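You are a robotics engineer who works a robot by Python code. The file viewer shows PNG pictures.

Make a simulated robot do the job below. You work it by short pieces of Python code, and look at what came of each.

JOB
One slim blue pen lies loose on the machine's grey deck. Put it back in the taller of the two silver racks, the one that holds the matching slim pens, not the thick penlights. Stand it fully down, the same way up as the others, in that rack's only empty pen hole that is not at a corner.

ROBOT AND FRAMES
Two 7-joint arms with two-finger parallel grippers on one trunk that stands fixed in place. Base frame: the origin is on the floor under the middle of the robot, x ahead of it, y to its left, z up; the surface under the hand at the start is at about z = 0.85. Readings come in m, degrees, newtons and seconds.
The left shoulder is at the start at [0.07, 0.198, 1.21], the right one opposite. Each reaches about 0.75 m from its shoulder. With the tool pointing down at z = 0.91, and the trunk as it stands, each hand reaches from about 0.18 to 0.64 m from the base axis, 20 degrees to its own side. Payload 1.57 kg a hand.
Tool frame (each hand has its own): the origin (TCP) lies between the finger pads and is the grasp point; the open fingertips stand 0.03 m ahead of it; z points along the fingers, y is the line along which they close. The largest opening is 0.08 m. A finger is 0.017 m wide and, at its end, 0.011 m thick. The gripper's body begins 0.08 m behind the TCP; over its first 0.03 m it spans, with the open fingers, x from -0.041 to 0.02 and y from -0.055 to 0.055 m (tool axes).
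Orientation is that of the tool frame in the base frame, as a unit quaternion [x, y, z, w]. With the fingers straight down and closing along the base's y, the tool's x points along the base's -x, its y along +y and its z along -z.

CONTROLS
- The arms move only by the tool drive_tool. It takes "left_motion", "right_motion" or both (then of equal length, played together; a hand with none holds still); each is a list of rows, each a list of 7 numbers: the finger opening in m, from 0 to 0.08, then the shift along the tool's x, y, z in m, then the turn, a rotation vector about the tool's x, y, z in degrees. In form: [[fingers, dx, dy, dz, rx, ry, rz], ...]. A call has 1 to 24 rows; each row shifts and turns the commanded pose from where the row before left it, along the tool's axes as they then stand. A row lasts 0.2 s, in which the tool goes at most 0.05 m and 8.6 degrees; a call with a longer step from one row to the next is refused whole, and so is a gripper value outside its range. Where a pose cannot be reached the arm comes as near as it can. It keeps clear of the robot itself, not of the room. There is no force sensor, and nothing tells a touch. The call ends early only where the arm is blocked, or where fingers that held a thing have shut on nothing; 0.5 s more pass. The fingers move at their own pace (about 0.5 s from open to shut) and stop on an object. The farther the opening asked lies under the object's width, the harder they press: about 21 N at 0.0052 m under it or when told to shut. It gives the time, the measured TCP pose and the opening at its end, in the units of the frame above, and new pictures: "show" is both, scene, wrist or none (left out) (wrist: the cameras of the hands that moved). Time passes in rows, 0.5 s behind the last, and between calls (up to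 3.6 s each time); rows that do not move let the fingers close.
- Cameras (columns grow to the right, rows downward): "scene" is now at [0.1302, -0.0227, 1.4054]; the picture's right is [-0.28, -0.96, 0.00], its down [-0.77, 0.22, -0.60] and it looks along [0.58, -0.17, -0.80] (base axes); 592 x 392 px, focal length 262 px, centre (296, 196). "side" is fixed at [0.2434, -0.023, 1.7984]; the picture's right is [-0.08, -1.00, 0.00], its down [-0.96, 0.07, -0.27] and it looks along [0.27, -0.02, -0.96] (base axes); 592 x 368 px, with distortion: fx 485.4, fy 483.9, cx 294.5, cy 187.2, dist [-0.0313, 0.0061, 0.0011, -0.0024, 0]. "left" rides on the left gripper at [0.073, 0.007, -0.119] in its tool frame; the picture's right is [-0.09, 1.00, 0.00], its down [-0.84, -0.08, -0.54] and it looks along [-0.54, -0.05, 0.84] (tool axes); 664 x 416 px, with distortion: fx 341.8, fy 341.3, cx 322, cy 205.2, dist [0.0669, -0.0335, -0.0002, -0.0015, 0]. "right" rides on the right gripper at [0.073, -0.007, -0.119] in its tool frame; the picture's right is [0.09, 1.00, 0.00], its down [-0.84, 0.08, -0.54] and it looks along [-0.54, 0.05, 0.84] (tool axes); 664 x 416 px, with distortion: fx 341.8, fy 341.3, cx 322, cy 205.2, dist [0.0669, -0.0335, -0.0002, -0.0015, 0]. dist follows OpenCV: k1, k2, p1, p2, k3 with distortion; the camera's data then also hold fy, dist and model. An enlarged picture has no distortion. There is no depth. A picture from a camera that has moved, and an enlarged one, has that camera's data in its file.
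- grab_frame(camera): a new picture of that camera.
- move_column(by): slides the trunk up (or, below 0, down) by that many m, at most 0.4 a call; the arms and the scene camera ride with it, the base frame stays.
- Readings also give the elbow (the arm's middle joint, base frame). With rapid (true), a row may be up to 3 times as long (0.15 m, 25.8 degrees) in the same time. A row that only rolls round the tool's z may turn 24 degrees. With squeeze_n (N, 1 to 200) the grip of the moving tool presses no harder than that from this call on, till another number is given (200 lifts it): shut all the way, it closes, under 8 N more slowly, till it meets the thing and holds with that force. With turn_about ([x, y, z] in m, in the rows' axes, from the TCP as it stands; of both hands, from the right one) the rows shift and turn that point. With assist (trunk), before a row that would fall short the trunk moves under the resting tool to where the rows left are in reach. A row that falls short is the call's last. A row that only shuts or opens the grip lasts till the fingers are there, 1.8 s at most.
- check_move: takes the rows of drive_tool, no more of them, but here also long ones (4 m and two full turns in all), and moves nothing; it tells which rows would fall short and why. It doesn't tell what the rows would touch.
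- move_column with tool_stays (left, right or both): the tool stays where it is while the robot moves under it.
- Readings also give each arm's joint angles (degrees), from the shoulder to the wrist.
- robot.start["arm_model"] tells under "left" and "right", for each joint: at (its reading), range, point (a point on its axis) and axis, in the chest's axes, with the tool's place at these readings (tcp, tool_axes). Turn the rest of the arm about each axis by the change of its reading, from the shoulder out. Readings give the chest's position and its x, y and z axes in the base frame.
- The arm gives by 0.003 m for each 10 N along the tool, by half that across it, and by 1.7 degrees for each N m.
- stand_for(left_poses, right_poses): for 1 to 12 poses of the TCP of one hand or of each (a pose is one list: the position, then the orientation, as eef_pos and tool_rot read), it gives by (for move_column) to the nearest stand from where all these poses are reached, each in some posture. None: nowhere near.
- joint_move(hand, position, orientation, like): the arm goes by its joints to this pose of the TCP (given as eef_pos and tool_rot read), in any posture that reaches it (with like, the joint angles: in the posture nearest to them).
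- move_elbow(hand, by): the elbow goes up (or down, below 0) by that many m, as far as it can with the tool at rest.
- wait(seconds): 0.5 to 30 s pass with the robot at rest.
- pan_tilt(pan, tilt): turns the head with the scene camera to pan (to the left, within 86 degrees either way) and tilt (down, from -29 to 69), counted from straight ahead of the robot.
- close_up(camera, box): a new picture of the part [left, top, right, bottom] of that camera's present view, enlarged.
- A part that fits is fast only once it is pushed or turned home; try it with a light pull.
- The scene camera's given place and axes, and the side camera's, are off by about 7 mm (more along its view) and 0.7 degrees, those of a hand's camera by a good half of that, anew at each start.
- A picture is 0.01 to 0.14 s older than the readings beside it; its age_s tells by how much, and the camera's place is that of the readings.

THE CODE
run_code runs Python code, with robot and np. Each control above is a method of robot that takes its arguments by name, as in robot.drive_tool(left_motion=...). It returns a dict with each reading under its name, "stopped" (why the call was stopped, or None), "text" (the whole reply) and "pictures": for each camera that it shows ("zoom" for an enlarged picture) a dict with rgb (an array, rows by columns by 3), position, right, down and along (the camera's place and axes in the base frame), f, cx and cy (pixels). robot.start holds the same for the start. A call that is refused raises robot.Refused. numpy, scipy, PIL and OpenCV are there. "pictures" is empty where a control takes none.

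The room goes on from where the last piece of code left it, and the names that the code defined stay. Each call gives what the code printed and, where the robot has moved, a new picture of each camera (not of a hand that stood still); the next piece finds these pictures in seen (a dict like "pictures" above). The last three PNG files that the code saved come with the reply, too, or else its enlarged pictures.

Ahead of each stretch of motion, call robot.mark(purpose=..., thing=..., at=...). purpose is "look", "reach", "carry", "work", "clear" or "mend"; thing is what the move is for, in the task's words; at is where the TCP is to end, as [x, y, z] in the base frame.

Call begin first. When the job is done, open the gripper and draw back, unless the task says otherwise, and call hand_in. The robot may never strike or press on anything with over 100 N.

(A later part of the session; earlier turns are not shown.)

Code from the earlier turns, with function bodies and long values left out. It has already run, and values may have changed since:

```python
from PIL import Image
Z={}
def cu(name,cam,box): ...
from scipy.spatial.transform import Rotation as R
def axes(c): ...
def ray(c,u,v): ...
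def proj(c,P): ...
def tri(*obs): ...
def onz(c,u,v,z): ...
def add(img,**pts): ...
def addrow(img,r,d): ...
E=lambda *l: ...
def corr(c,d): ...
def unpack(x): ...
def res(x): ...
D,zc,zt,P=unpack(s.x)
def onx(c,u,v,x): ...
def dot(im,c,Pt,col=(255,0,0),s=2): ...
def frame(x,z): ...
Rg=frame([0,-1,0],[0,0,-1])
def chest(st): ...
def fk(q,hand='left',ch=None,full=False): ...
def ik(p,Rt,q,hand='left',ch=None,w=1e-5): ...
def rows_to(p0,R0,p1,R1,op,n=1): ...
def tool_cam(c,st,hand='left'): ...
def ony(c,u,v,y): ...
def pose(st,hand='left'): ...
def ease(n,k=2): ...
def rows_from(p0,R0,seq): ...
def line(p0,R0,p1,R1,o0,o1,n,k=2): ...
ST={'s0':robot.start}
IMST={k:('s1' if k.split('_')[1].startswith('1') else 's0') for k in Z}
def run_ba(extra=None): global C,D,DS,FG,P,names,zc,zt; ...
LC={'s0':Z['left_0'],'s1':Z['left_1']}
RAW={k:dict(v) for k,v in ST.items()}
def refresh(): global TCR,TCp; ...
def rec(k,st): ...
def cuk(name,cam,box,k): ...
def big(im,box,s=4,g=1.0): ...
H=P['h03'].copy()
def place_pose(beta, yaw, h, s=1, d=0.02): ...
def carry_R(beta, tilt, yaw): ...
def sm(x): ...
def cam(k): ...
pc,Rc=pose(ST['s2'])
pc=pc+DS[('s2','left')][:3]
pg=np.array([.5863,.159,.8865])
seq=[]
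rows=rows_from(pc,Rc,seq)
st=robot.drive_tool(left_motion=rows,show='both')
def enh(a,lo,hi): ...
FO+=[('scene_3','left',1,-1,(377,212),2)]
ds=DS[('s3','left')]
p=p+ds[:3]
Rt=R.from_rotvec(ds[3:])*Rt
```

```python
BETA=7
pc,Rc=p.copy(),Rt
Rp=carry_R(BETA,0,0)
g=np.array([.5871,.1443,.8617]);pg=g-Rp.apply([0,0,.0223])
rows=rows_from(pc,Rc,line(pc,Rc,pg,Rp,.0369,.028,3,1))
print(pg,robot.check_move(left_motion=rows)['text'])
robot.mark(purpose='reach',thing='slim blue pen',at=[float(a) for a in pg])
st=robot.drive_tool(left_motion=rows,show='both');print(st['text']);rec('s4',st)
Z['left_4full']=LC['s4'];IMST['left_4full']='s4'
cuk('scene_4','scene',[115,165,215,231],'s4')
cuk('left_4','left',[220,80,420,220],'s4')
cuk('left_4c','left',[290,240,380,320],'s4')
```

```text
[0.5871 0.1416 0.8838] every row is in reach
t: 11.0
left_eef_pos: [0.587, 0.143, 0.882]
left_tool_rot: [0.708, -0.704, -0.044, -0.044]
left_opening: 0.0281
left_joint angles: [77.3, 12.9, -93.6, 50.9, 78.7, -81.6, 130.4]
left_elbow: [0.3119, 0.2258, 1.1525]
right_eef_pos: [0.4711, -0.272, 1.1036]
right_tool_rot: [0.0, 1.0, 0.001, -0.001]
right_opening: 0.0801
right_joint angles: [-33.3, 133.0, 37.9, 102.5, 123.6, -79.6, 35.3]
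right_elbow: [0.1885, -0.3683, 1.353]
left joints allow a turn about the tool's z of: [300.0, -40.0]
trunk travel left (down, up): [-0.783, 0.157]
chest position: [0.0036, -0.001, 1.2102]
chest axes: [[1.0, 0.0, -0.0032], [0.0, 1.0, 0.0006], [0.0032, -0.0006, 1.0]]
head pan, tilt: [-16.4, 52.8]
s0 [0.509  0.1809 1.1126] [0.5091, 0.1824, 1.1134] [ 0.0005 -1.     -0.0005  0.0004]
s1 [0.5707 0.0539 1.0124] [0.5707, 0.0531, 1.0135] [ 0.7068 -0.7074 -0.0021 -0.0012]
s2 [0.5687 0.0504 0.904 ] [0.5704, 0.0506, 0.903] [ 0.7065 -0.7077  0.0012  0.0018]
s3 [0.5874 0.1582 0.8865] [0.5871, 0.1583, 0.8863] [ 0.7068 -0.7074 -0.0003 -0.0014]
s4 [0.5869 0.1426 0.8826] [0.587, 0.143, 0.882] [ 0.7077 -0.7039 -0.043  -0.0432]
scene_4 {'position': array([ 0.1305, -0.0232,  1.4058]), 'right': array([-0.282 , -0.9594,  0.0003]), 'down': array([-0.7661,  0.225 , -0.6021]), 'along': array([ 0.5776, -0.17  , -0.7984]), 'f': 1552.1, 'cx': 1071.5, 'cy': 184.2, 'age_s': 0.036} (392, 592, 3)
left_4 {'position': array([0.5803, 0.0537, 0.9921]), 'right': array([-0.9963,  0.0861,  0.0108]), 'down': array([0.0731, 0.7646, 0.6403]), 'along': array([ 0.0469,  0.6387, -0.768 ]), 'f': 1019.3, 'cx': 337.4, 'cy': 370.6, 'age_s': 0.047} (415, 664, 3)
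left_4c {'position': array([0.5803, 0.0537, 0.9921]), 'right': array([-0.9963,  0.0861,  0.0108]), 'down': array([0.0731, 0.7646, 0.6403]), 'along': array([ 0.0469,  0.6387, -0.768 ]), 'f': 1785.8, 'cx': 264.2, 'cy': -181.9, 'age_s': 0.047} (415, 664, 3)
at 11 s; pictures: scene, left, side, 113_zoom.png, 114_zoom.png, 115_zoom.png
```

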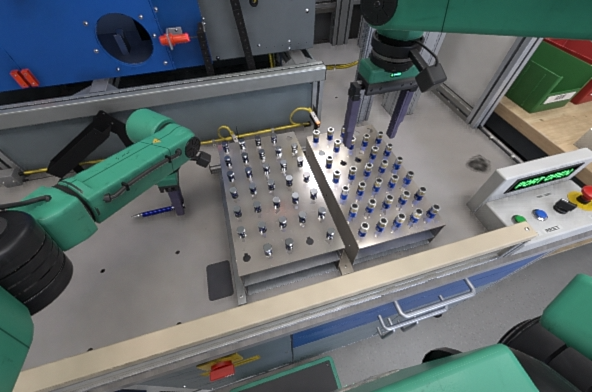

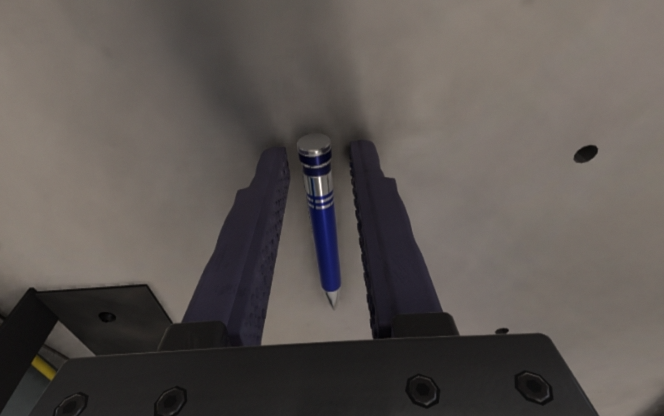

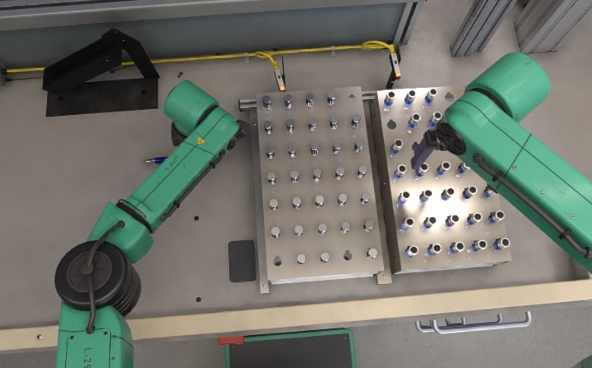

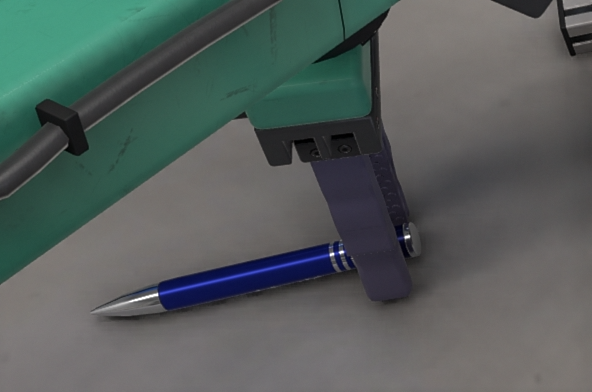

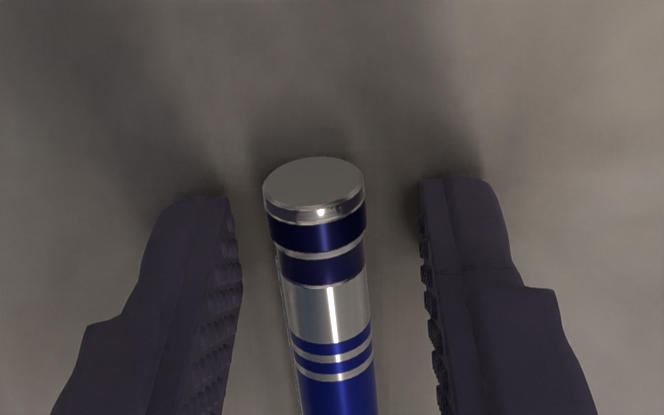

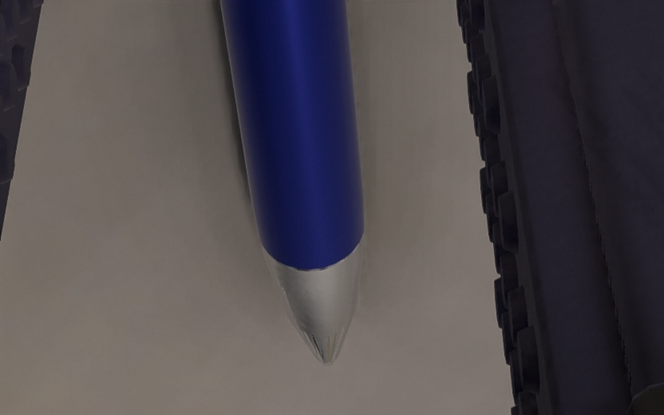

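```python
add('left_4',qend=(313,183));add('left_4c',qtip=(327,365));add('left_4full',deck1=(585.5,153.7))
robot.mark(purpose='reach',thing='slim blue pen',at=[float(a) for a in pg])
st=robot.drive_tool(left_motion=[[0,0,0,0,0,0,0]],squeeze_n=18,show='both');print(st['text']);rec('s5',st)
Z['left_5full']=LC['s5'];IMST['left_5full']='s5'
cuk('scene_5','scene',[115,165,215,231],'s5')
cuk('left_5','left',[260,120,380,250],'s5')
cuk('left_5c','left',[290,240,380,320],'s5')
```

```text
t: 12.0
left_eef_pos: [0.5869, 0.1426, 0.882]
left_tool_rot: [0.707, -0.704, -0.046, -0.043]
left_opening: 0.0138
left_joint angles: [77.3, 12.5, -93.6, 50.3, 78.8, -81.8, 130.1]
left_elbow: [0.3133, 0.2217, 1.1539]
right_eef_pos: [0.4711, -0.2719, 1.1036]
right_tool_rot: [0.0, 1.0, 0.001, -0.001]
right_opening: 0.0801
right_joint angles: [-33.3, 133.0, 37.9, 102.5, 123.6, -79.6, 35.3]
right_elbow: [0.1885, -0.3683, 1.353]
left joints allow a turn about the tool's z of: [300.0, -40.0]
trunk travel left (down, up): [-0.783, 0.157]
chest position: [0.0036, -0.001, 1.2102]
chest axes: [[1.0, 0.0, -0.0032], [0.0, 1.0, 0.0006], [0.0032, -0.0006, 1.0]]
head pan, tilt: [-16.4, 52.8]
s0 [0.509  0.1806 1.1124] [0.5091, 0.1824, 1.1134] [ 0.0005 -1.     -0.0007  0.0001]
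s1 [0.571  0.0539 1.0122] [0.5707, 0.0531, 1.0135] [ 0.7068 -0.7074 -0.0023 -0.0013]
s2 [0.569  0.0504 0.9038] [0.5704, 0.0506, 0.903] [ 0.7065 -0.7077  0.0009  0.0018]
s3 [0.5877 0.1582 0.8863] [0.5871, 0.1583, 0.8863] [ 0.7068 -0.7074 -0.0006 -0.0014]
s4 [0.5872 0.1426 0.8824] [0.587, 0.143, 0.882] [ 0.7077 -0.7039 -0.0432 -0.0432]
s5 [0.5854 0.1425 0.883 ] [0.5869, 0.1426, 0.882] [ 0.7072 -0.7043 -0.0447 -0.0427]
scene_5 {'position': array([ 0.1305, -0.0232,  1.4058]), 'right': array([-0.282 , -0.9594,  0.0003]), 'down': array([-0.7661,  0.225 , -0.6021]), 'along': array([ 0.5776, -0.17  , -0.7984]), 'f': 1552.1, 'cx': 1071.5, 'cy': 184.2, 'age_s': 0.041} (392, 592, 3)
left_5 {'position': array([0.5788, 0.0534, 0.9926]), 'right': array([-0.9961,  0.0871,  0.0139]), 'down': array([0.0757, 0.7636, 0.6412]), 'along': array([ 0.0454,  0.6397, -0.7673]), 'f': 1092.8, 'cx': 338.2, 'cy': 271.6, 'age_s': 0.051} (415, 664, 3)
left_5c {'position': array([0.5788, 0.0534, 0.9926]), 'right': array([-0.9961,  0.0871,  0.0139]), 'down': array([0.0757, 0.7636, 0.6412]), 'along': array([ 0.0454,  0.6397, -0.7673]), 'f': 1785.8, 'cx': 264.2, 'cy': -181.9, 'age_s': 0.051} (415, 664, 3)
at 12 s; pictures: scene, left, side, 118_zoom.png, 119_zoom.png, 120_zoom.png
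```

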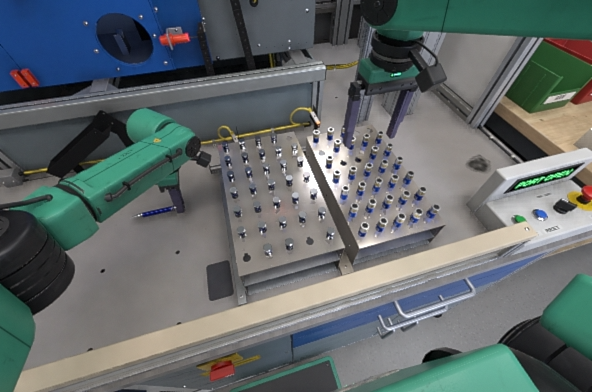

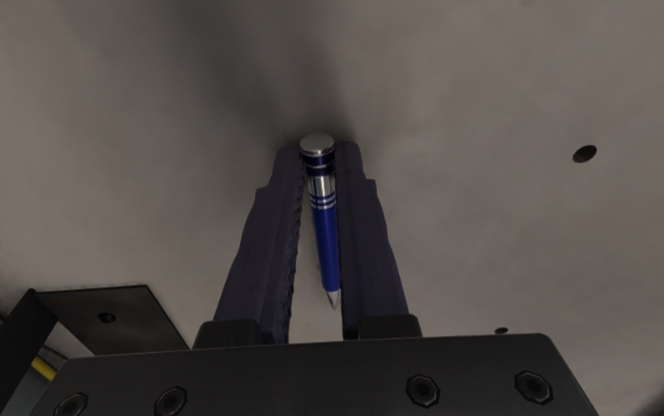

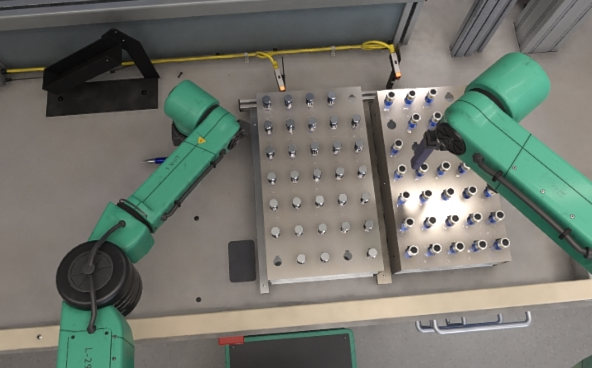

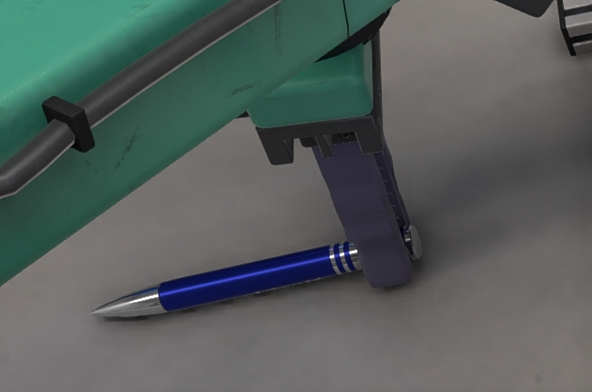

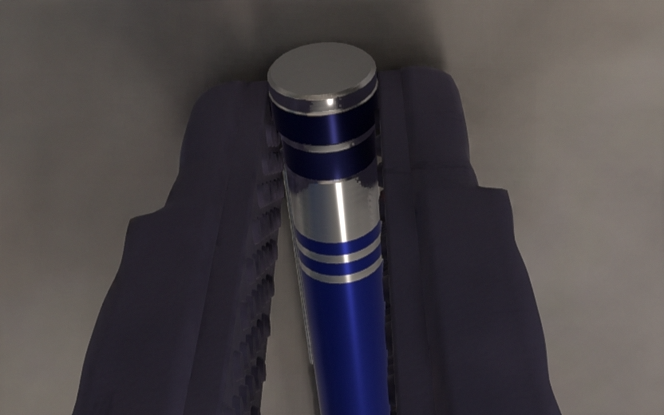

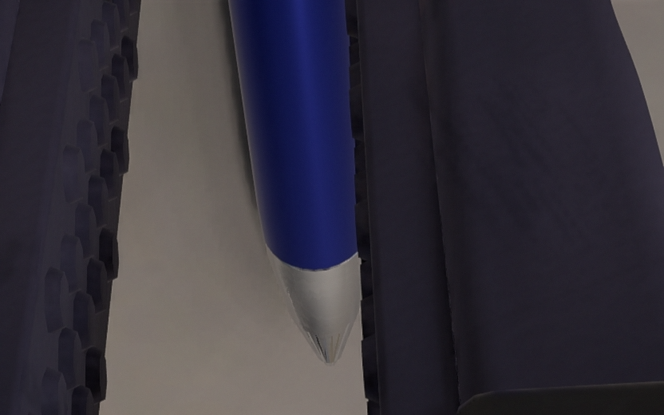

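```python
robot.mark(purpose='carry',thing='slim blue pen',at=[.587,.143,1.032])
st=robot.move_column(by=.15);print(st['text'])
st['pictures']=robot.grab_frame(camera='left')['pictures'];rec('s6',st)
Z['left_6full']=LC['s6'];IMST['left_6full']='s6'
cuk('scene_6','scene',[115,165,215,231],'s6')
cuk('left_6','left',[260,120,380,250],'s6')
cuk('left_6c','left',[290,240,380,320],'s6')
```

```text
t: 14.5
left_eef_pos: [0.5877, 0.1408, 1.0322]
left_tool_rot: [0.707, -0.704, -0.046, -0.043]
left_opening: 0.0138
left_joint angles: [77.7, 12.0, -94.8, 49.6, 79.9, -81.3, 129.9]
left_elbow: [0.3155, 0.2226, 1.3072]
right_eef_pos: [0.4701, -0.2727, 1.2523]
right_tool_rot: [0.0, 1.0, 0.001, -0.002]
right_opening: 0.0801
right_joint angles: [-33.6, 132.7, 38.2, 102.7, 123.3, -79.6, 35.5]
right_elbow: [0.1856, -0.37, 1.5021]
trunk travel left (down, up): [-0.933, 0.007]
chest position: [0.0043, -0.0007, 1.3596]
chest axes: [[1.0, 0.0, -0.0034], [0.0, 1.0, 0.0009], [0.0034, -0.0009, 1.0]]
head pan, tilt: [-16.4, 52.8]
s0 [0.509  0.1805 1.1125] [0.5091, 0.1824, 1.1134] [ 0.0006 -1.     -0.0006  0.0001]
s1 [0.5712 0.0539 1.0123] [0.5707, 0.0531, 1.0135] [ 0.7068 -0.7074 -0.0023 -0.0014]
s2 [0.5691 0.0503 0.9039] [0.5704, 0.0506, 0.903] [ 0.7065 -0.7077  0.001   0.0017]
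s3 [0.5879 0.1581 0.8864] [0.5871, 0.1583, 0.8863] [ 0.7068 -0.7074 -0.0005 -0.0015]
s4 [0.5873 0.1426 0.8826] [0.587, 0.143, 0.882] [ 0.7077 -0.7038 -0.0432 -0.0433]
s5 [0.5856 0.1424 0.8832] [0.5869, 0.1426, 0.882] [ 0.7073 -0.7042 -0.0447 -0.0428]
s6 [0.5868 0.1411 1.0315] [0.5877, 0.1408, 1.0322] [ 0.707  -0.7045 -0.0462 -0.0425]
scene_6 {'position': array([ 0.1313, -0.0237,  1.5561]), 'right': array([-0.282 , -0.9594,  0.0001]), 'down': array([-0.7662,  0.2251, -0.6019]), 'along': array([ 0.5775, -0.1698, -0.7986]), 'f': 1552.1, 'cx': 1071.5, 'cy': 184.2, 'age_s': 0.04} (392, 592, 3)
left_6 {'position': array([0.5803, 0.0519, 1.1408]), 'right': array([-0.996 ,  0.0877,  0.0166]), 'down': array([0.0779, 0.7625, 0.6423]), 'along': array([ 0.0436,  0.6411, -0.7663]), 'f': 1092.8, 'cx': 338.2, 'cy': 271.6, 'age_s': 0.05} (415, 664, 3)
left_6c {'position': array([0.5803, 0.0519, 1.1408]), 'right': array([-0.996 ,  0.0877,  0.0166]), 'down': array([0.0779, 0.7625, 0.6423]), 'along': array([ 0.0436,  0.6411, -0.7663]), 'f': 1785.8, 'cx': 264.2, 'cy': -181.9, 'age_s': 0.05} (415, 664, 3)
at 15 s; pictures: scene, right, left, side, 124_zoom.png, 125_zoom.png, 126_zoom.png
```

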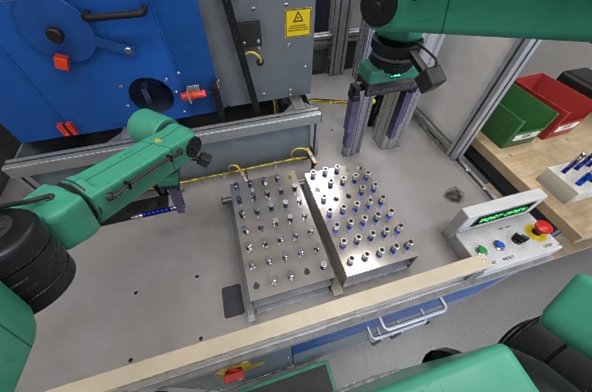

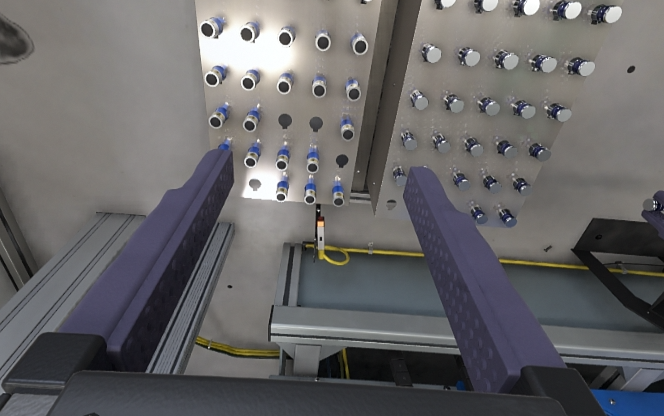

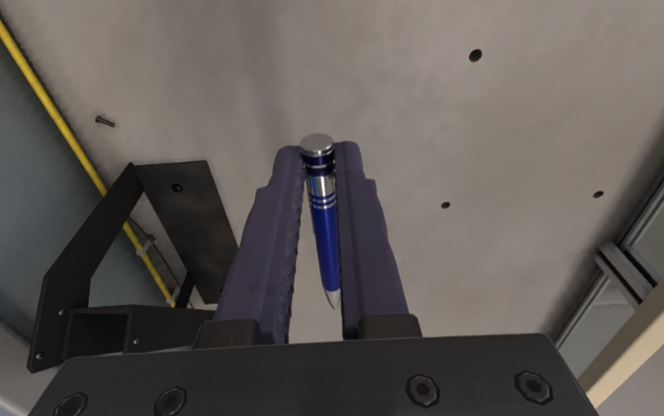

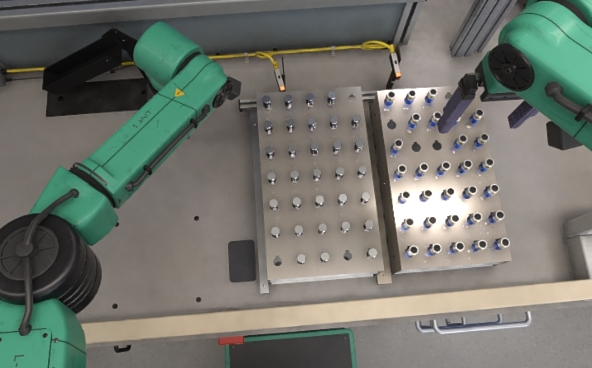

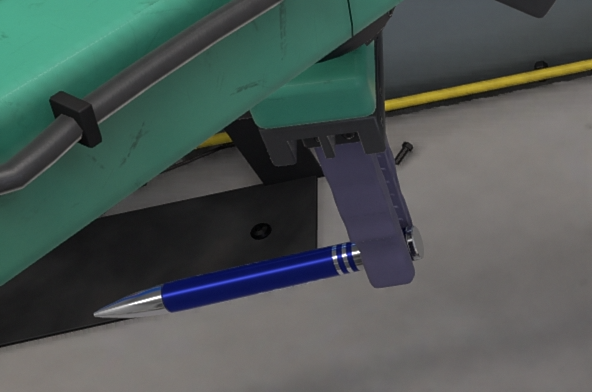

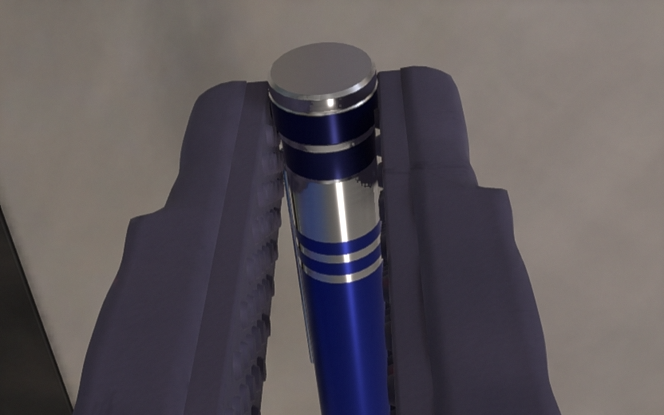

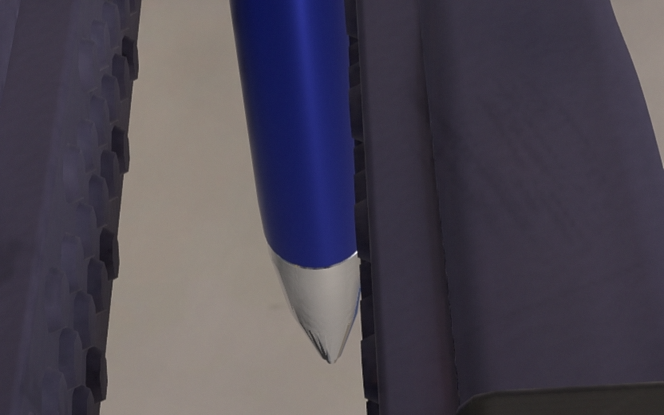

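```python
cuk('left_6rail','left',[540,240,664,416],'s6')
cuk('scene_6hole','scene',[235,250,345,345],'s6')
add('left_6full',deck1=(475.5,55.3),deck3=(598.5,194.5))
add('left_5full',deck1=(584.7,153.7))
```

```text
left_6rail {'position': array([0.5803, 0.0519, 1.1408]), 'right': array([-0.996 ,  0.0877,  0.0166]), 'down': array([0.0779, 0.7625, 0.6423]), 'along': array([ 0.0436,  0.6411, -0.7663]), 'f': 825.8, 'cx': -147.3, 'cy': -82.0, 'age_s': 0.05} (415, 664, 3)
scene_6hole {'position': array([ 0.1313, -0.0237,  1.5561]), 'right': array([-0.282 , -0.9594,  0.0001]), 'down': array([-0.7662,  0.2251, -0.6019]), 'along': array([ 0.5775, -0.1698, -0.7986]), 'f': 1081.8, 'cx': 320.8, 'cy': -222.8, 'age_s': 0.04} (392, 592, 3)
at 15 s; pictures: 128_zoom.png, 129_zoom.png
```

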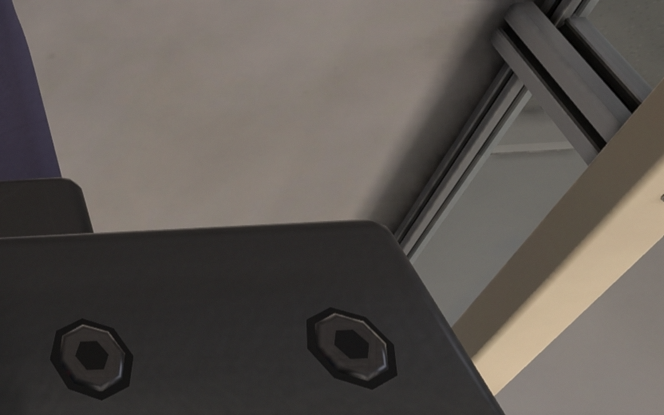

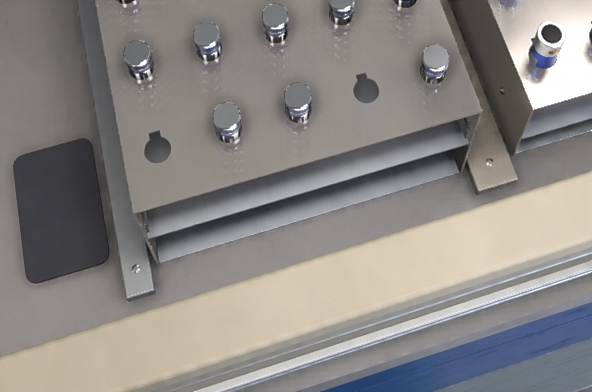

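```python
add('scene_6hole',h03=(366,90),h00=(158,149.5),tNL=(133,212),tNR=(480,113),cap02=(298,97),cap04=(436,58))
run_ba()
for z in(.90,.92,.94,.95,.96,.97):
    print(z,'far',onz(cam('side_2rail'),296,155,z)[0].round(4),onz(cam('scene_2rail'),296,110,z)[0].round(4),onz(cam('scene_6hole'),296,262,z)[0].round(4),onz(cam('left_6rail'),560,266,z)[0].round(4),
      '| near',onz(cam('side_2rail'),296,214,z)[0].round(4),onz(cam('scene_2rail'),296,181,z)[0].round(4),onz(cam('scene_6hole'),296,337,z)[0].round(4),onz(cam('left_6rail'),580,316,z)[0].round(4))
def tpose(k):
    p,Rt=pose(ST[k]);ds=DS.get((k,'left'),np.zeros(6));return p+ds[:3],R.from_rotvec(ds[3:])*Rt
p,Rt=tpose('s4');E4,T4=Rt.inv().apply(P['qend']-p),Rt.inv().apply(P['qtip']-p);print('s4 in tool',E4,T4)
def tray(k,u,v):
    p,Rt=tpose(IMST[k]);o,d=ray(cam(k),u,v);return Rt.inv().apply(o-p),Rt.inv().apply(d)
def near(o,d,X): return o+d*((X-o)@d)
Et=near(*tray('left_6',322,69),E4);Tt=near(*tray('left_6c',332,363),T4)
ax=(Tt-Et)/np.linalg.norm(Tt-Et);print(Et,Tt,ax,np.linalg.norm(Tt-Et))
```

```text
rms 0.530818985948658 zc 0.9856534198074418 zt 0.9656729886343355 FG [0.0083 0.0009 0.0264] finger res [-0.6  0.3  0.1 -1.2  0.2 -0.2  0.1 -0.3  0.4  0.9 -0.1  0.4 -0.9 -0.1
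  0.1  0.7 -0.5 -0.1  0.4 -0.3  0.1 -0.5 -0.4  1. ]
  big ('left_caps', 'h64', array([ 28., 376.])) [ 0.3817 -2.5628]
scene [ 0.0035 -0.0063  0.0027] [ 0.4647  0.0256 -0.2126]
side [ 0.0005 -0.0004  0.0099] [ 0.0048 -0.1592  0.2039]
left [0.0017 0.0043 0.002 ] [-0.2836 -0.2862 -0.222 ]
right [ 0.0024 -0.0035  0.0027] [-0.1456 -0.2149 -0.1887]
('s0', 'left') [-0.      0.0005  0.0012] [-0.0445 -0.0158  0.1078]
('s0', 'right') [-0.0006 -0.0004  0.    ] [-0.087  -0.0655 -0.0012]
('s0', 'scene') [ 0.0001 -0.0004 -0.    ] [ 0.0344 -0.0083 -0.0403]
('s1', 'left') [-0.0005 -0.0002 -0.0006] [ 0.0061 -0.061  -0.0524]
('s2', 'left') [ 0.0009  0.0004 -0.0012] [-0.0197  0.0595 -0.0191]
('s2', 'scene') [ 0.0003  0.0002 -0.0001] [ 0.0083 -0.0213 -0.0118]
('s3', 'left') [-0.0001 -0.0007  0.0006] [ 0.0164 -0.0242 -0.0034]
('s3', 'scene') [ 0.0002 -0.0001  0.0001] [-0.0245 -0.0265  0.0127]
('s4', 'left') [-0.0009  0.0002  0.0006] [ 0.0053  0.014  -0.0081]
('s5', 'left') [ 0.0004  0.0002 -0.0002] [ 0.0004 -0.01   -0.0061]
('s6', 'left') [ 0.0004  0.0002 -0.0002] [ 0.0008 -0.0351 -0.0249]
('s6', 'scene') [-0.0002 -0.0001  0.0003] [-0.0377  0.0274  0.0503]
cap02 [ 0.3508 -0.0802  0.9857]
cap04 [ 0.3505 -0.1595  0.9856]
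cap40 [ 0.5455 -0.0007  0.9857]
cap50 [ 0.5945 -0.0007  0.9857]
deck1 [0.4626 0.1557 0.8543]
deck2 [0.3058 0.1562 0.8543]
deck3 [0.3058 0.313  0.8543]
h00 [ 0.3506 -0.0005  0.9657]
h03 [ 0.3505 -0.1197  0.9657]
h64 [ 0.643  -0.1599  0.9657]
pend [0.5712 0.0427 0.8619]
ptip [0.5707 0.1746 0.8604]
qend [0.5875 0.1336 0.8614]
qtip [0.587  0.2642 0.8611]
tFL [0.6667 0.0177 0.9657]
tFR [ 0.666  -0.1787  0.9656]
tNL [0.3213 0.0181 0.9657]
tNR [ 0.3209 -0.1778  0.9656]
0.9 far 0.2782 0.2941 0.2893 0.1923 | near 0.244 0.251 0.2521 0.1472
0.92 far 0.2775 0.2879 0.2847 0.2243 | near 0.2441 0.2465 0.2486 0.1829
0.94 far 0.2767 0.2816 0.2801 0.2563 | near 0.2441 0.2419 0.2451 0.2186
0.95 far 0.2764 0.2785 0.2777 0.2723 | near 0.2441 0.2397 0.2433 0.2365
0.96 far 0.276 0.2754 0.2754 0.2883 | near 0.2442 0.2374 0.2416 0.2544
0.97 far 0.2757 0.2723 0.2731 0.3043 | near 0.2442 0.2351 0.2398 0.2723
s4 in tool [ 0.0118 -0.0011  0.0205] [-0.1179 -0.0013  0.0367]
[0.0118 0.0003 0.0206] [-0.1177 -0.0006  0.0369] [-0.9921 -0.0068  0.1252] 0.13060350174129765
at 15 s; pictures: none, as the robot has not moved
```

```python
H=P['h03'].copy()
def final_R(ax,theta):
    u=np.array([0,-1.,0]);u-=ax*(u@ax);u/=np.linalg.norm(u)
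    w=np.cross(ax,u);w*=np.sign(w[2])
    c=np.cos(np.radians(theta))*u+np.sin(np.radians(theta))*w
    return R.align_vectors([[0,0,-1],[1,0,0]],[ax,c])[0]
Rf=final_R(ax,46)
pc,Rc=tpose('s6')
Rmid=R.from_euler('z',-46,degrees=True)*Rf
rv=(Rmid*Rc.inv()).as_rotvec()
t0=pc+Rc.apply(Tt);t1=np.r_[H[:2],.982]
e0=pc+Rc.apply(Et);e1=t1+[0,0,.1306]
seq=[]
for s in ease(20):
    Rn=R.from_euler('z',46*sm((s-.2)/.8),degrees=True)*R.from_rotvec(rv*(1-(1-min(1,s/.95))**1.35))*Rc
    exy=e0[:2]+(e1[:2]-e0[:2])*(1-(1-s)**1.3)
    tz=t0[2]+.015*sm(s/.4)+(t1[2]-t0[2]-.015)*np.clip((s-.8)/.2,0,1)**2
    p=np.r_[exy-Rn.apply(Et)[:2],tz-Rn.apply(Tt)[2]]
    seq.append((0,p,Rn))
rows=rows_from(pc,Rc,seq)
for (o,p,Rn),r in zip(seq,rows): print(p,p+Rn.apply(Tt),np.linalg.norm(r[1:4]).round(3),np.linalg.norm(r[4:]).round(1))
down=[(0,seq[-1][1]-[0,0,d],Rf) for d in(.03,.06,.09,.115)]
print(robot.check_move(left_motion=rows_from(pc,Rc,seq+down))['text'])
```

```text
[0.5816 0.1362 1.0363] [0.5817 0.2566 1.0095] 0.009 2.4
[0.5703 0.1259 1.0468] [0.5704 0.2438 1.0102] 0.018 4.7
[0.5537 0.1106 1.0627] [0.5537 0.2232 1.0122] 0.028 6.9
[0.5373 0.0953 1.0783] [0.5373 0.2013 1.015 ] 0.027 6.7
[0.5213 0.0801 1.0931] [0.521  0.1782 1.0181] 0.027 6.6
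[0.5052 0.065  1.1064] [0.5032 0.1541 1.021 ] 0.026 6.5
[0.4891 0.05   1.1178] [0.4842 0.1292 1.0233] 0.025 6.6
[0.4729 0.0351 1.1267] [0.4649 0.1036 1.0243] 0.024 6.8
[0.4568 0.0202 1.1331] [0.4462 0.0775 1.0244] 0.023 6.9
[0.4409 0.0053 1.1383] [0.4288 0.0511 1.0244] 0.022 7.1
[ 0.4253 -0.0095  1.1422] [0.4131 0.025  1.0244] 0.022 7.1
[ 0.4103 -0.0241  1.145 ] [ 0.3996 -0.0004  1.0244] 0.021 7.0
[ 0.396  -0.0384  1.1468] [ 0.3882 -0.0247  1.0244] 0.02 6.8
[ 0.3826 -0.0523  1.1476] [ 0.379  -0.0473  1.0244] 0.019 6.4
[ 0.3701 -0.0656  1.1477] [ 0.3716 -0.0678  1.0244] 0.018 5.8
[ 0.3588 -0.0779  1.1461] [ 0.3656 -0.086   1.0232] 0.017 5.1
[ 0.3489 -0.0889  1.1382] [ 0.3606 -0.1015  1.016 ] 0.017 4.1
[ 0.3405 -0.0983  1.1237] [ 0.3558 -0.1137  1.0023] 0.019 2.8
[ 0.3362 -0.1029  1.1109] [ 0.3518 -0.1183  0.9895] 0.014 0.6
[ 0.3349 -0.1043  1.1034] [ 0.3505 -0.1197  0.982 ] 0.008 0.1
every row is in reach
at 15 s; pictures: scene, side
```

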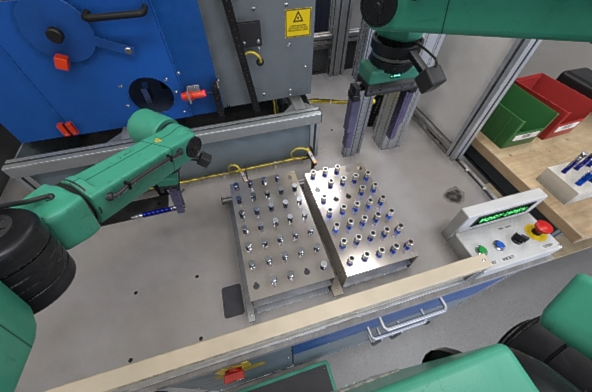

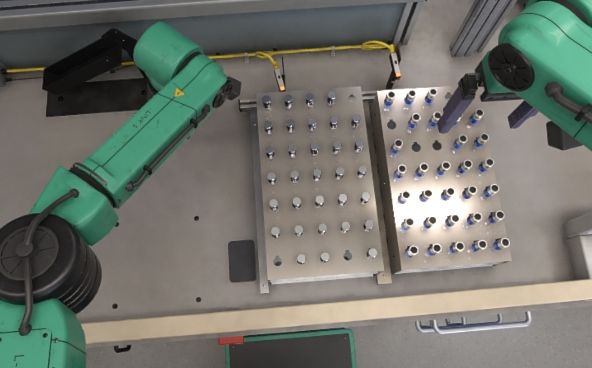

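```python
robot.mark(purpose='carry',thing='slim blue pen',at=[float(a) for a in seq[-1][1]])
st=robot.drive_tool(left_motion=rows,show='both');print(st['text']);rec('s7',st)
print('want',seq[-1][1],Rf.as_quat())
Z['left_7full']=LC['s7'];IMST['left_7full']='s7'
cuk('scene_7','scene',[265,245,365,311],'s7')
cuk('left_7c','left',[275,260,385,340],'s7')
cuk('side_7','side',[300,220,400,283],'s7')
```

```text
t: 19.2
left_eef_pos: [0.3333, -0.1037, 1.1069]
left_tool_rot: [0.697, -0.28, 0.612, 0.25]
left_opening: 0.0137
left_joint angles: [-39.2, 1.1, -46.5, 127.3, 3.0, -15.7, 150.5]
left_elbow: [-0.0735, 0.1822, 1.1562]
right_eef_pos: [0.4695, -0.2716, 1.2521]
right_tool_rot: [0.0, 1.0, 0.001, -0.001]
right_opening: 0.0801
right_joint angles: [-34.0, 133.2, 38.4, 102.0, 123.5, -79.8, 35.2]
right_elbow: [0.19, -0.3676, 1.5003]
left joints allow a turn about the tool's z of: [360.0, -40.0]
trunk travel left (down, up): [-0.933, 0.007]
chest position: [0.0017, -0.0018, 1.3589]
chest axes: [[1.0, 0.0, -0.0015], [0.0, 1.0, 0.0008], [0.0015, -0.0008, 1.0]]
head pan, tilt: [-16.4, 52.8]
s0 [0.5087 0.1804 1.1126] [0.5091, 0.1824, 1.1134] [ 0.0006 -1.     -0.0006 -0.0001]
s1 [0.5712 0.0536 1.0124] [0.5707, 0.0531, 1.0135] [ 0.7068 -0.7074 -0.0024 -0.0015]
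s2 [0.5692 0.05   0.904 ] [0.5704, 0.0506, 0.903] [ 0.7065 -0.7077  0.0009  0.0016]
s3 [0.5879 0.1578 0.8865] [0.5871, 0.1583, 0.8863] [ 0.7068 -0.7074 -0.0006 -0.0016]
s4 [0.5874 0.1423 0.8826] [0.587, 0.143, 0.882] [ 0.7077 -0.7038 -0.0433 -0.0434]
s5 [0.5856 0.1421 0.8832] [0.5869, 0.1426, 0.882] [ 0.7073 -0.7042 -0.0448 -0.0429]
s6 [0.5869 0.1408 1.0315] [0.5877, 0.1408, 1.0322] [ 0.707  -0.7044 -0.0463 -0.0426]
s7 [ 0.3331 -0.1041  1.1049] [0.3333, -0.1037, 1.1069] [ 0.6959 -0.2797  0.6124  0.2502]
want [ 0.3349 -0.1043  1.1034] [ 0.6963 -0.2789  0.6122  0.2501]
scene_7 {'position': array([ 0.1284, -0.0236,  1.5557]), 'right': array([-0.2819, -0.9594, -0.0004]), 'down': array([-0.7651,  0.225 , -0.6033]), 'along': array([ 0.5789, -0.1698, -0.7975]), 'f': 1552.1, 'cx': 183.5, 'cy': -289.4, 'age_s': 0.029} (392, 592, 3)
left_7c {'position': array([ 0.2497, -0.0331,  1.1938]), 'right': array([-0.7013, -0.7077, -0.086 ]), 'down': array([-0.4103,  0.4993, -0.763 ]), 'along': array([ 0.5829, -0.4998, -0.6406]), 'f': 1794.9, 'cx': 289.9, 'cy': -287.5, 'age_s': 0.039} (415, 664, 3)
side_7 {'position': array([ 0.2434, -0.023 ,  1.7984]), 'right': array([-0.0767, -0.9971,  0.    ]), 'down': array([-0.9593,  0.0738, -0.2724]), 'along': array([ 0.2716, -0.0209, -0.9622]), 'f': 2852.9, 'cx': -31.5, 'cy': -193.3, 'age_s': 0.042} (373, 592, 3)
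at 19 s; pictures: scene, left, side, 133_zoom.png, 134_zoom.png, 135_zoom.png
```

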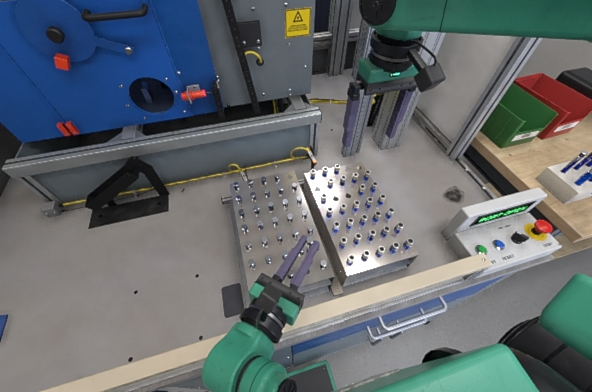

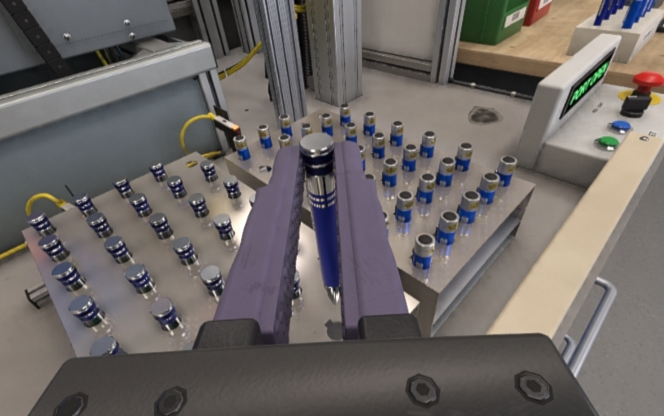

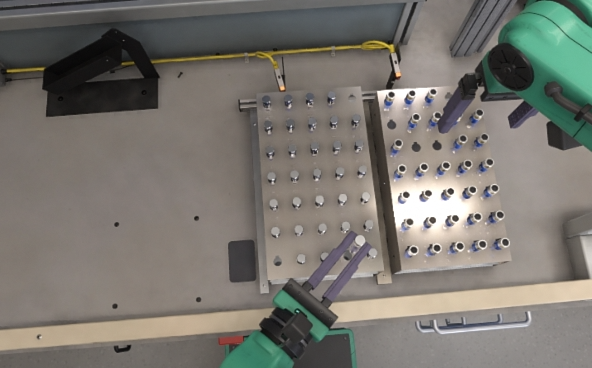

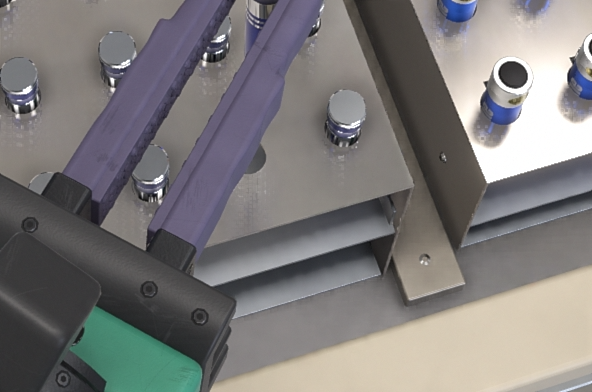

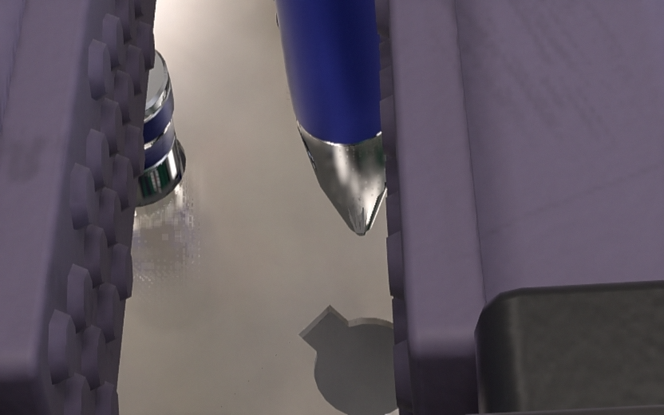

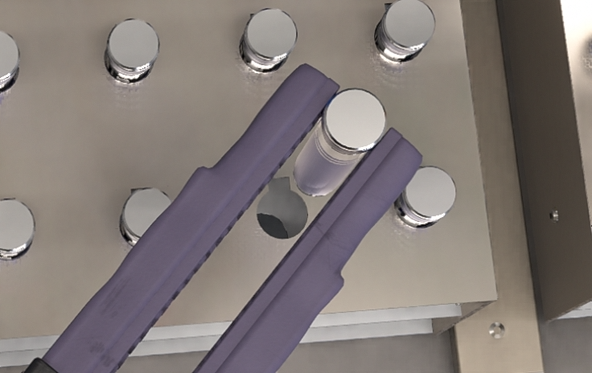

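```python
cuk('left_7','left',[260,120,380,250],'s7')
cuk('left_7caps','left',[10,150,250,360],'s7')
cuk('scene_7b','scene',[275,228,341,272],'s7')
```

```text
left_7 {'position': array([ 0.2497, -0.0331,  1.1938]), 'right': array([-0.7013, -0.7077, -0.086 ]), 'down': array([-0.4103,  0.4993, -0.763 ]), 'along': array([ 0.5829, -0.4998, -0.6406]), 'f': 1092.8, 'cx': 338.2, 'cy': 271.6, 'age_s': 0.039} (415, 664, 3)
left_7caps {'position': array([ 0.2497, -0.0331,  1.1938]), 'right': array([-0.7013, -0.7077, -0.086 ]), 'down': array([-0.4103,  0.4993, -0.763 ]), 'along': array([ 0.5829, -0.4998, -0.6406]), 'f': 682.7, 'cx': 670.6, 'cy': 109.7, 'age_s': 0.039} (415, 664, 3)
scene_7b {'position': array([ 0.1284, -0.0236,  1.5557]), 'right': array([-0.2819, -0.9594, -0.0004]), 'down': array([-0.7651,  0.225 , -0.6033]), 'along': array([ 0.5789, -0.1698, -0.7975]), 'f': 2335.7, 'cx': 189.1, 'cy': -285.1, 'age_s': 0.029} (392, 592, 3)
at 19 s; pictures: 137_zoom.png, 138_zoom.png, 139_zoom.png
```

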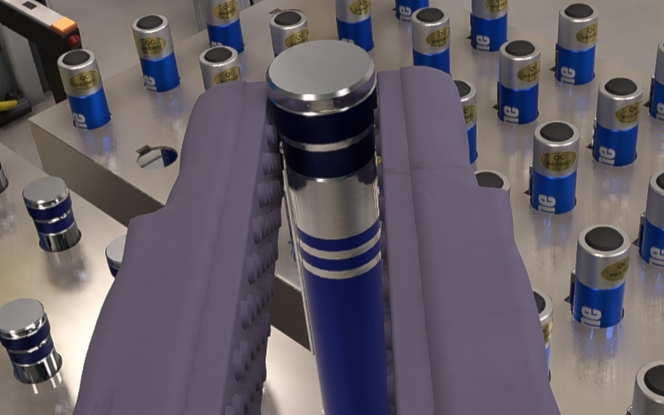

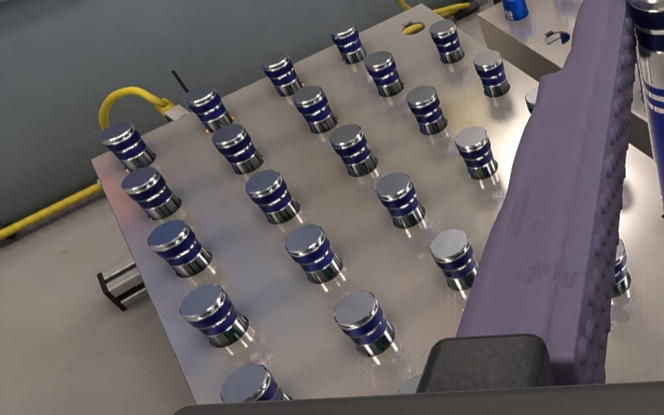

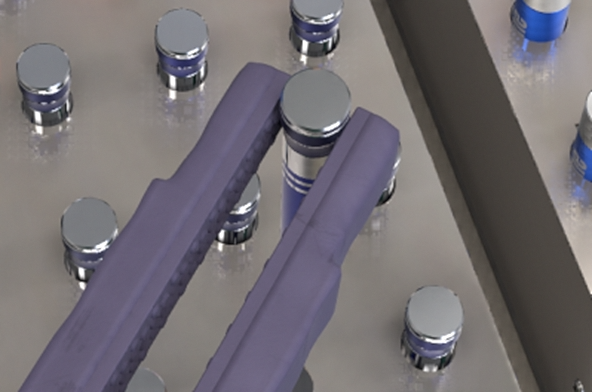

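```python
for c_,d_ in {0:{6:(118,132),5:(140,179),4:(167,234),3:(202,301)},1:{6:(203,96),5:(230,134),4:(264,182),3:(305,238),2:(355,307)},2:{6:(276,62),5:(309,96),4:(347,135),3:(394,184),2:(450,244)},3:{6:(345,33),5:(381,60),4:(423,95),3:(472,138)},4:{5:(443,28),4:(488,59)}}.items():
    for r_,uv in d_.items(): addrow('left_7caps',r_,{c_:uv})
add('left_7caps',h64=(413,28),tFL=(91,160));add('left_7full',tNR=(439,293))
add('left_7c',h03=(366,367))
add('left_7',e7=(320.5,66));add('side_7',e7=(356,119));add('scene_7b',e7=(315,100),cap04=(434,311),cap12=(89,222),cap22=(44,67),cap23=(181,33))
add('scene_7',tNR=(414,187))
P['e7']=np.array([.35,-.12,1.113])
run_ba()
pc,Rc=tpose('s7')
e=P['e7'];o,d=ray(cam('left_7c'),362,236);L=np.linalg.norm(P['qtip']-P['qend'])
b=(e-o)@d;t=o+d*(b+np.sqrt(L**2-((e-o)@(e-o)-b*b)))
print('L',L,'end',e,'tip',t,'hole',P['h03'],'lean',np.degrees((t-e)[:2]/L))
Et=Rc.inv().apply(e-pc);Tt=Rc.inv().apply(t-pc);print(Et,Tt)
for uv in[(300,333),(330,305),(316,352),(349,320),(314,368),(370,317)]: print(uv,(onz(cam('left_7c'),*uv,zt)-P['h03'])*1000)
Image.fromarray(np.hstack([big(Z[k]['rgb'],(255,140,405,400),3) for k in('left_5','left_6','left_7')])).save('b.png')
```

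```text
rms 1.1783611453884184 zc 0.9838604720034502 zt 0.9648658624037105 FG [0.0082 0.0008 0.0283] finger res [-0.6  1.1  0.1 -1.1  0.2 -1.1  0.   0.   0.5  0.7 -0.3  0.  -1.2 -0.1
 -0.3  0.6 -0.6 -0.4  0.4 -0.7  0.2 -0.3 -0.4  0.7]
  big ('side_hole', 'h03', array([282., 187.])) [-3.0587 -2.1344]
  big ('side_hole', 'tNR', array([497., 273.])) [1.516  2.3086]
  big ('scene_hole', 'h03', array([266.5, 215. ])) [-2.9484 -0.7824]
  big ('scene_hole', 'tNR', array([473., 251.])) [ 3.0087 -0.013 ]
  big ('scene_6hole', 'tNR', array([480., 113.])) [ 2.6494 -0.1554]
  big ('left_7caps', 'cap63', array([345.,  33.])) [-1.2672 -2.5561]
  big ('left_7full', 'tNR', array([439., 293.])) [-15.1122   8.4659]
  big ('left_7c', 'h03', array([366., 367.])) [ 3.3418 -0.8587]
scene [ 0.0022 -0.0045  0.0016] [ 0.4543  0.1844 -0.135 ]
side [-0.0023 -0.0023  0.0092] [-0.2076  0.0031  0.3813]
left [0.002  0.0037 0.0038] [-0.0627 -0.4327 -0.0702]
right [ 0.003  -0.0047  0.0034] [-0.1228 -0.2543 -0.1387]
('s0', 'left') [0.0002 0.0014 0.0017] [-0.082  -0.097   0.0985]
('s0', 'right') [-0.0011 -0.0009  0.    ] [-0.0988 -0.0665 -0.0222]
('s0', 'scene') [ 0.0007 -0.0001 -0.0001] [ 0.0246  0.0318 -0.0606]
('s1', 'left') [-0.001   0.0001 -0.0002] [ 0.0541 -0.0205 -0.034 ]
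('s2', 'left') [ 0.0005  0.0004 -0.001 ] [ 0.0151  0.0971 -0.0059]
('s2', 'scene') [ 0.0003  0.0001 -0.0002] [-0.0134 -0.0133 -0.0101]
('s3', 'left') [-0.0002 -0.0006  0.0005] [ 0.0195 -0.0201 -0.0013]
('s3', 'scene') [ 0.0002 -0.0001  0.    ] [-0.0464 -0.0212  0.0149]
('s4', 'left') [-0.0011 -0.      0.0005] [ 0.0132  0.0122 -0.003 ]
('s5', 'left') [ 0.0003 -0.0001 -0.0003] [-0.0015 -0.0117  0.0007]
('s6', 'left') [ 0.0003  0.0004 -0.    ] [ 0.0151 -0.0215 -0.027 ]
('s6', 'scene') [-0.0001  0.0001  0.0005] [-0.0207  0.0035  0.0562]
('s7', 'left') [ 0.0016 -0.0006 -0.0011] [-0.0117 -0.3037 -0.0196]
('s7', 'scene') [-0.0008 -0.0002 -0.    ] [ 0.0314 -0.0273 -0.0007]
cap02 [ 0.3497 -0.0795  0.9839]
cap04 [ 0.3493 -0.1591  0.9839]
cap40 [ 0.5449 -0.0004  0.984 ]
cap50 [ 0.594  -0.0006  0.984 ]
deck1 [0.4622 0.1563 0.8517]
deck2 [0.3049 0.1574 0.8517]
deck3 [0.3059 0.3142 0.8516]
e7 [ 0.3519 -0.1215  1.1131]
h00 [0.3493 0.0003 0.9649]
h03 [ 0.3495 -0.1182  0.9648]
h64 [ 0.6416 -0.16    0.9648]
pend [0.5707 0.0427 0.8594]
ptip [0.5707 0.1749 0.8578]
qend [0.5875 0.1338 0.8588]
qtip [0.5874 0.2649 0.858 ]
tFL [0.6656 0.0175 0.9649]
tFR [ 0.6643 -0.1791  0.9648]
tNL [0.32   0.019  0.9649]
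tNR [ 0.3186 -0.1777  0.9651]
L 0.13112451398289318 end [ 0.3519 -0.1215  1.1131] tip [ 0.3554 -0.1245  0.9821] hole [ 0.3495 -0.1182  0.9648] lean [ 1.5263 -1.3347]
[0.0121 0.0001 0.0227] [-0.1174 -0.0004  0.0431]
(300, 333) [10.3797  2.897   0.0809]
(330, 305) [10.3423 -2.9308  0.0809]
(316, 352) [6.7429 3.423  0.0809]
(349, 320) [ 6.7835 -3.0559  0.0809]
(314, 368) [5.2763 5.272  0.0809]
(370, 317) [ 4.9635 -5.3348  0.0809]
at 19 s; pictures: b.png
```

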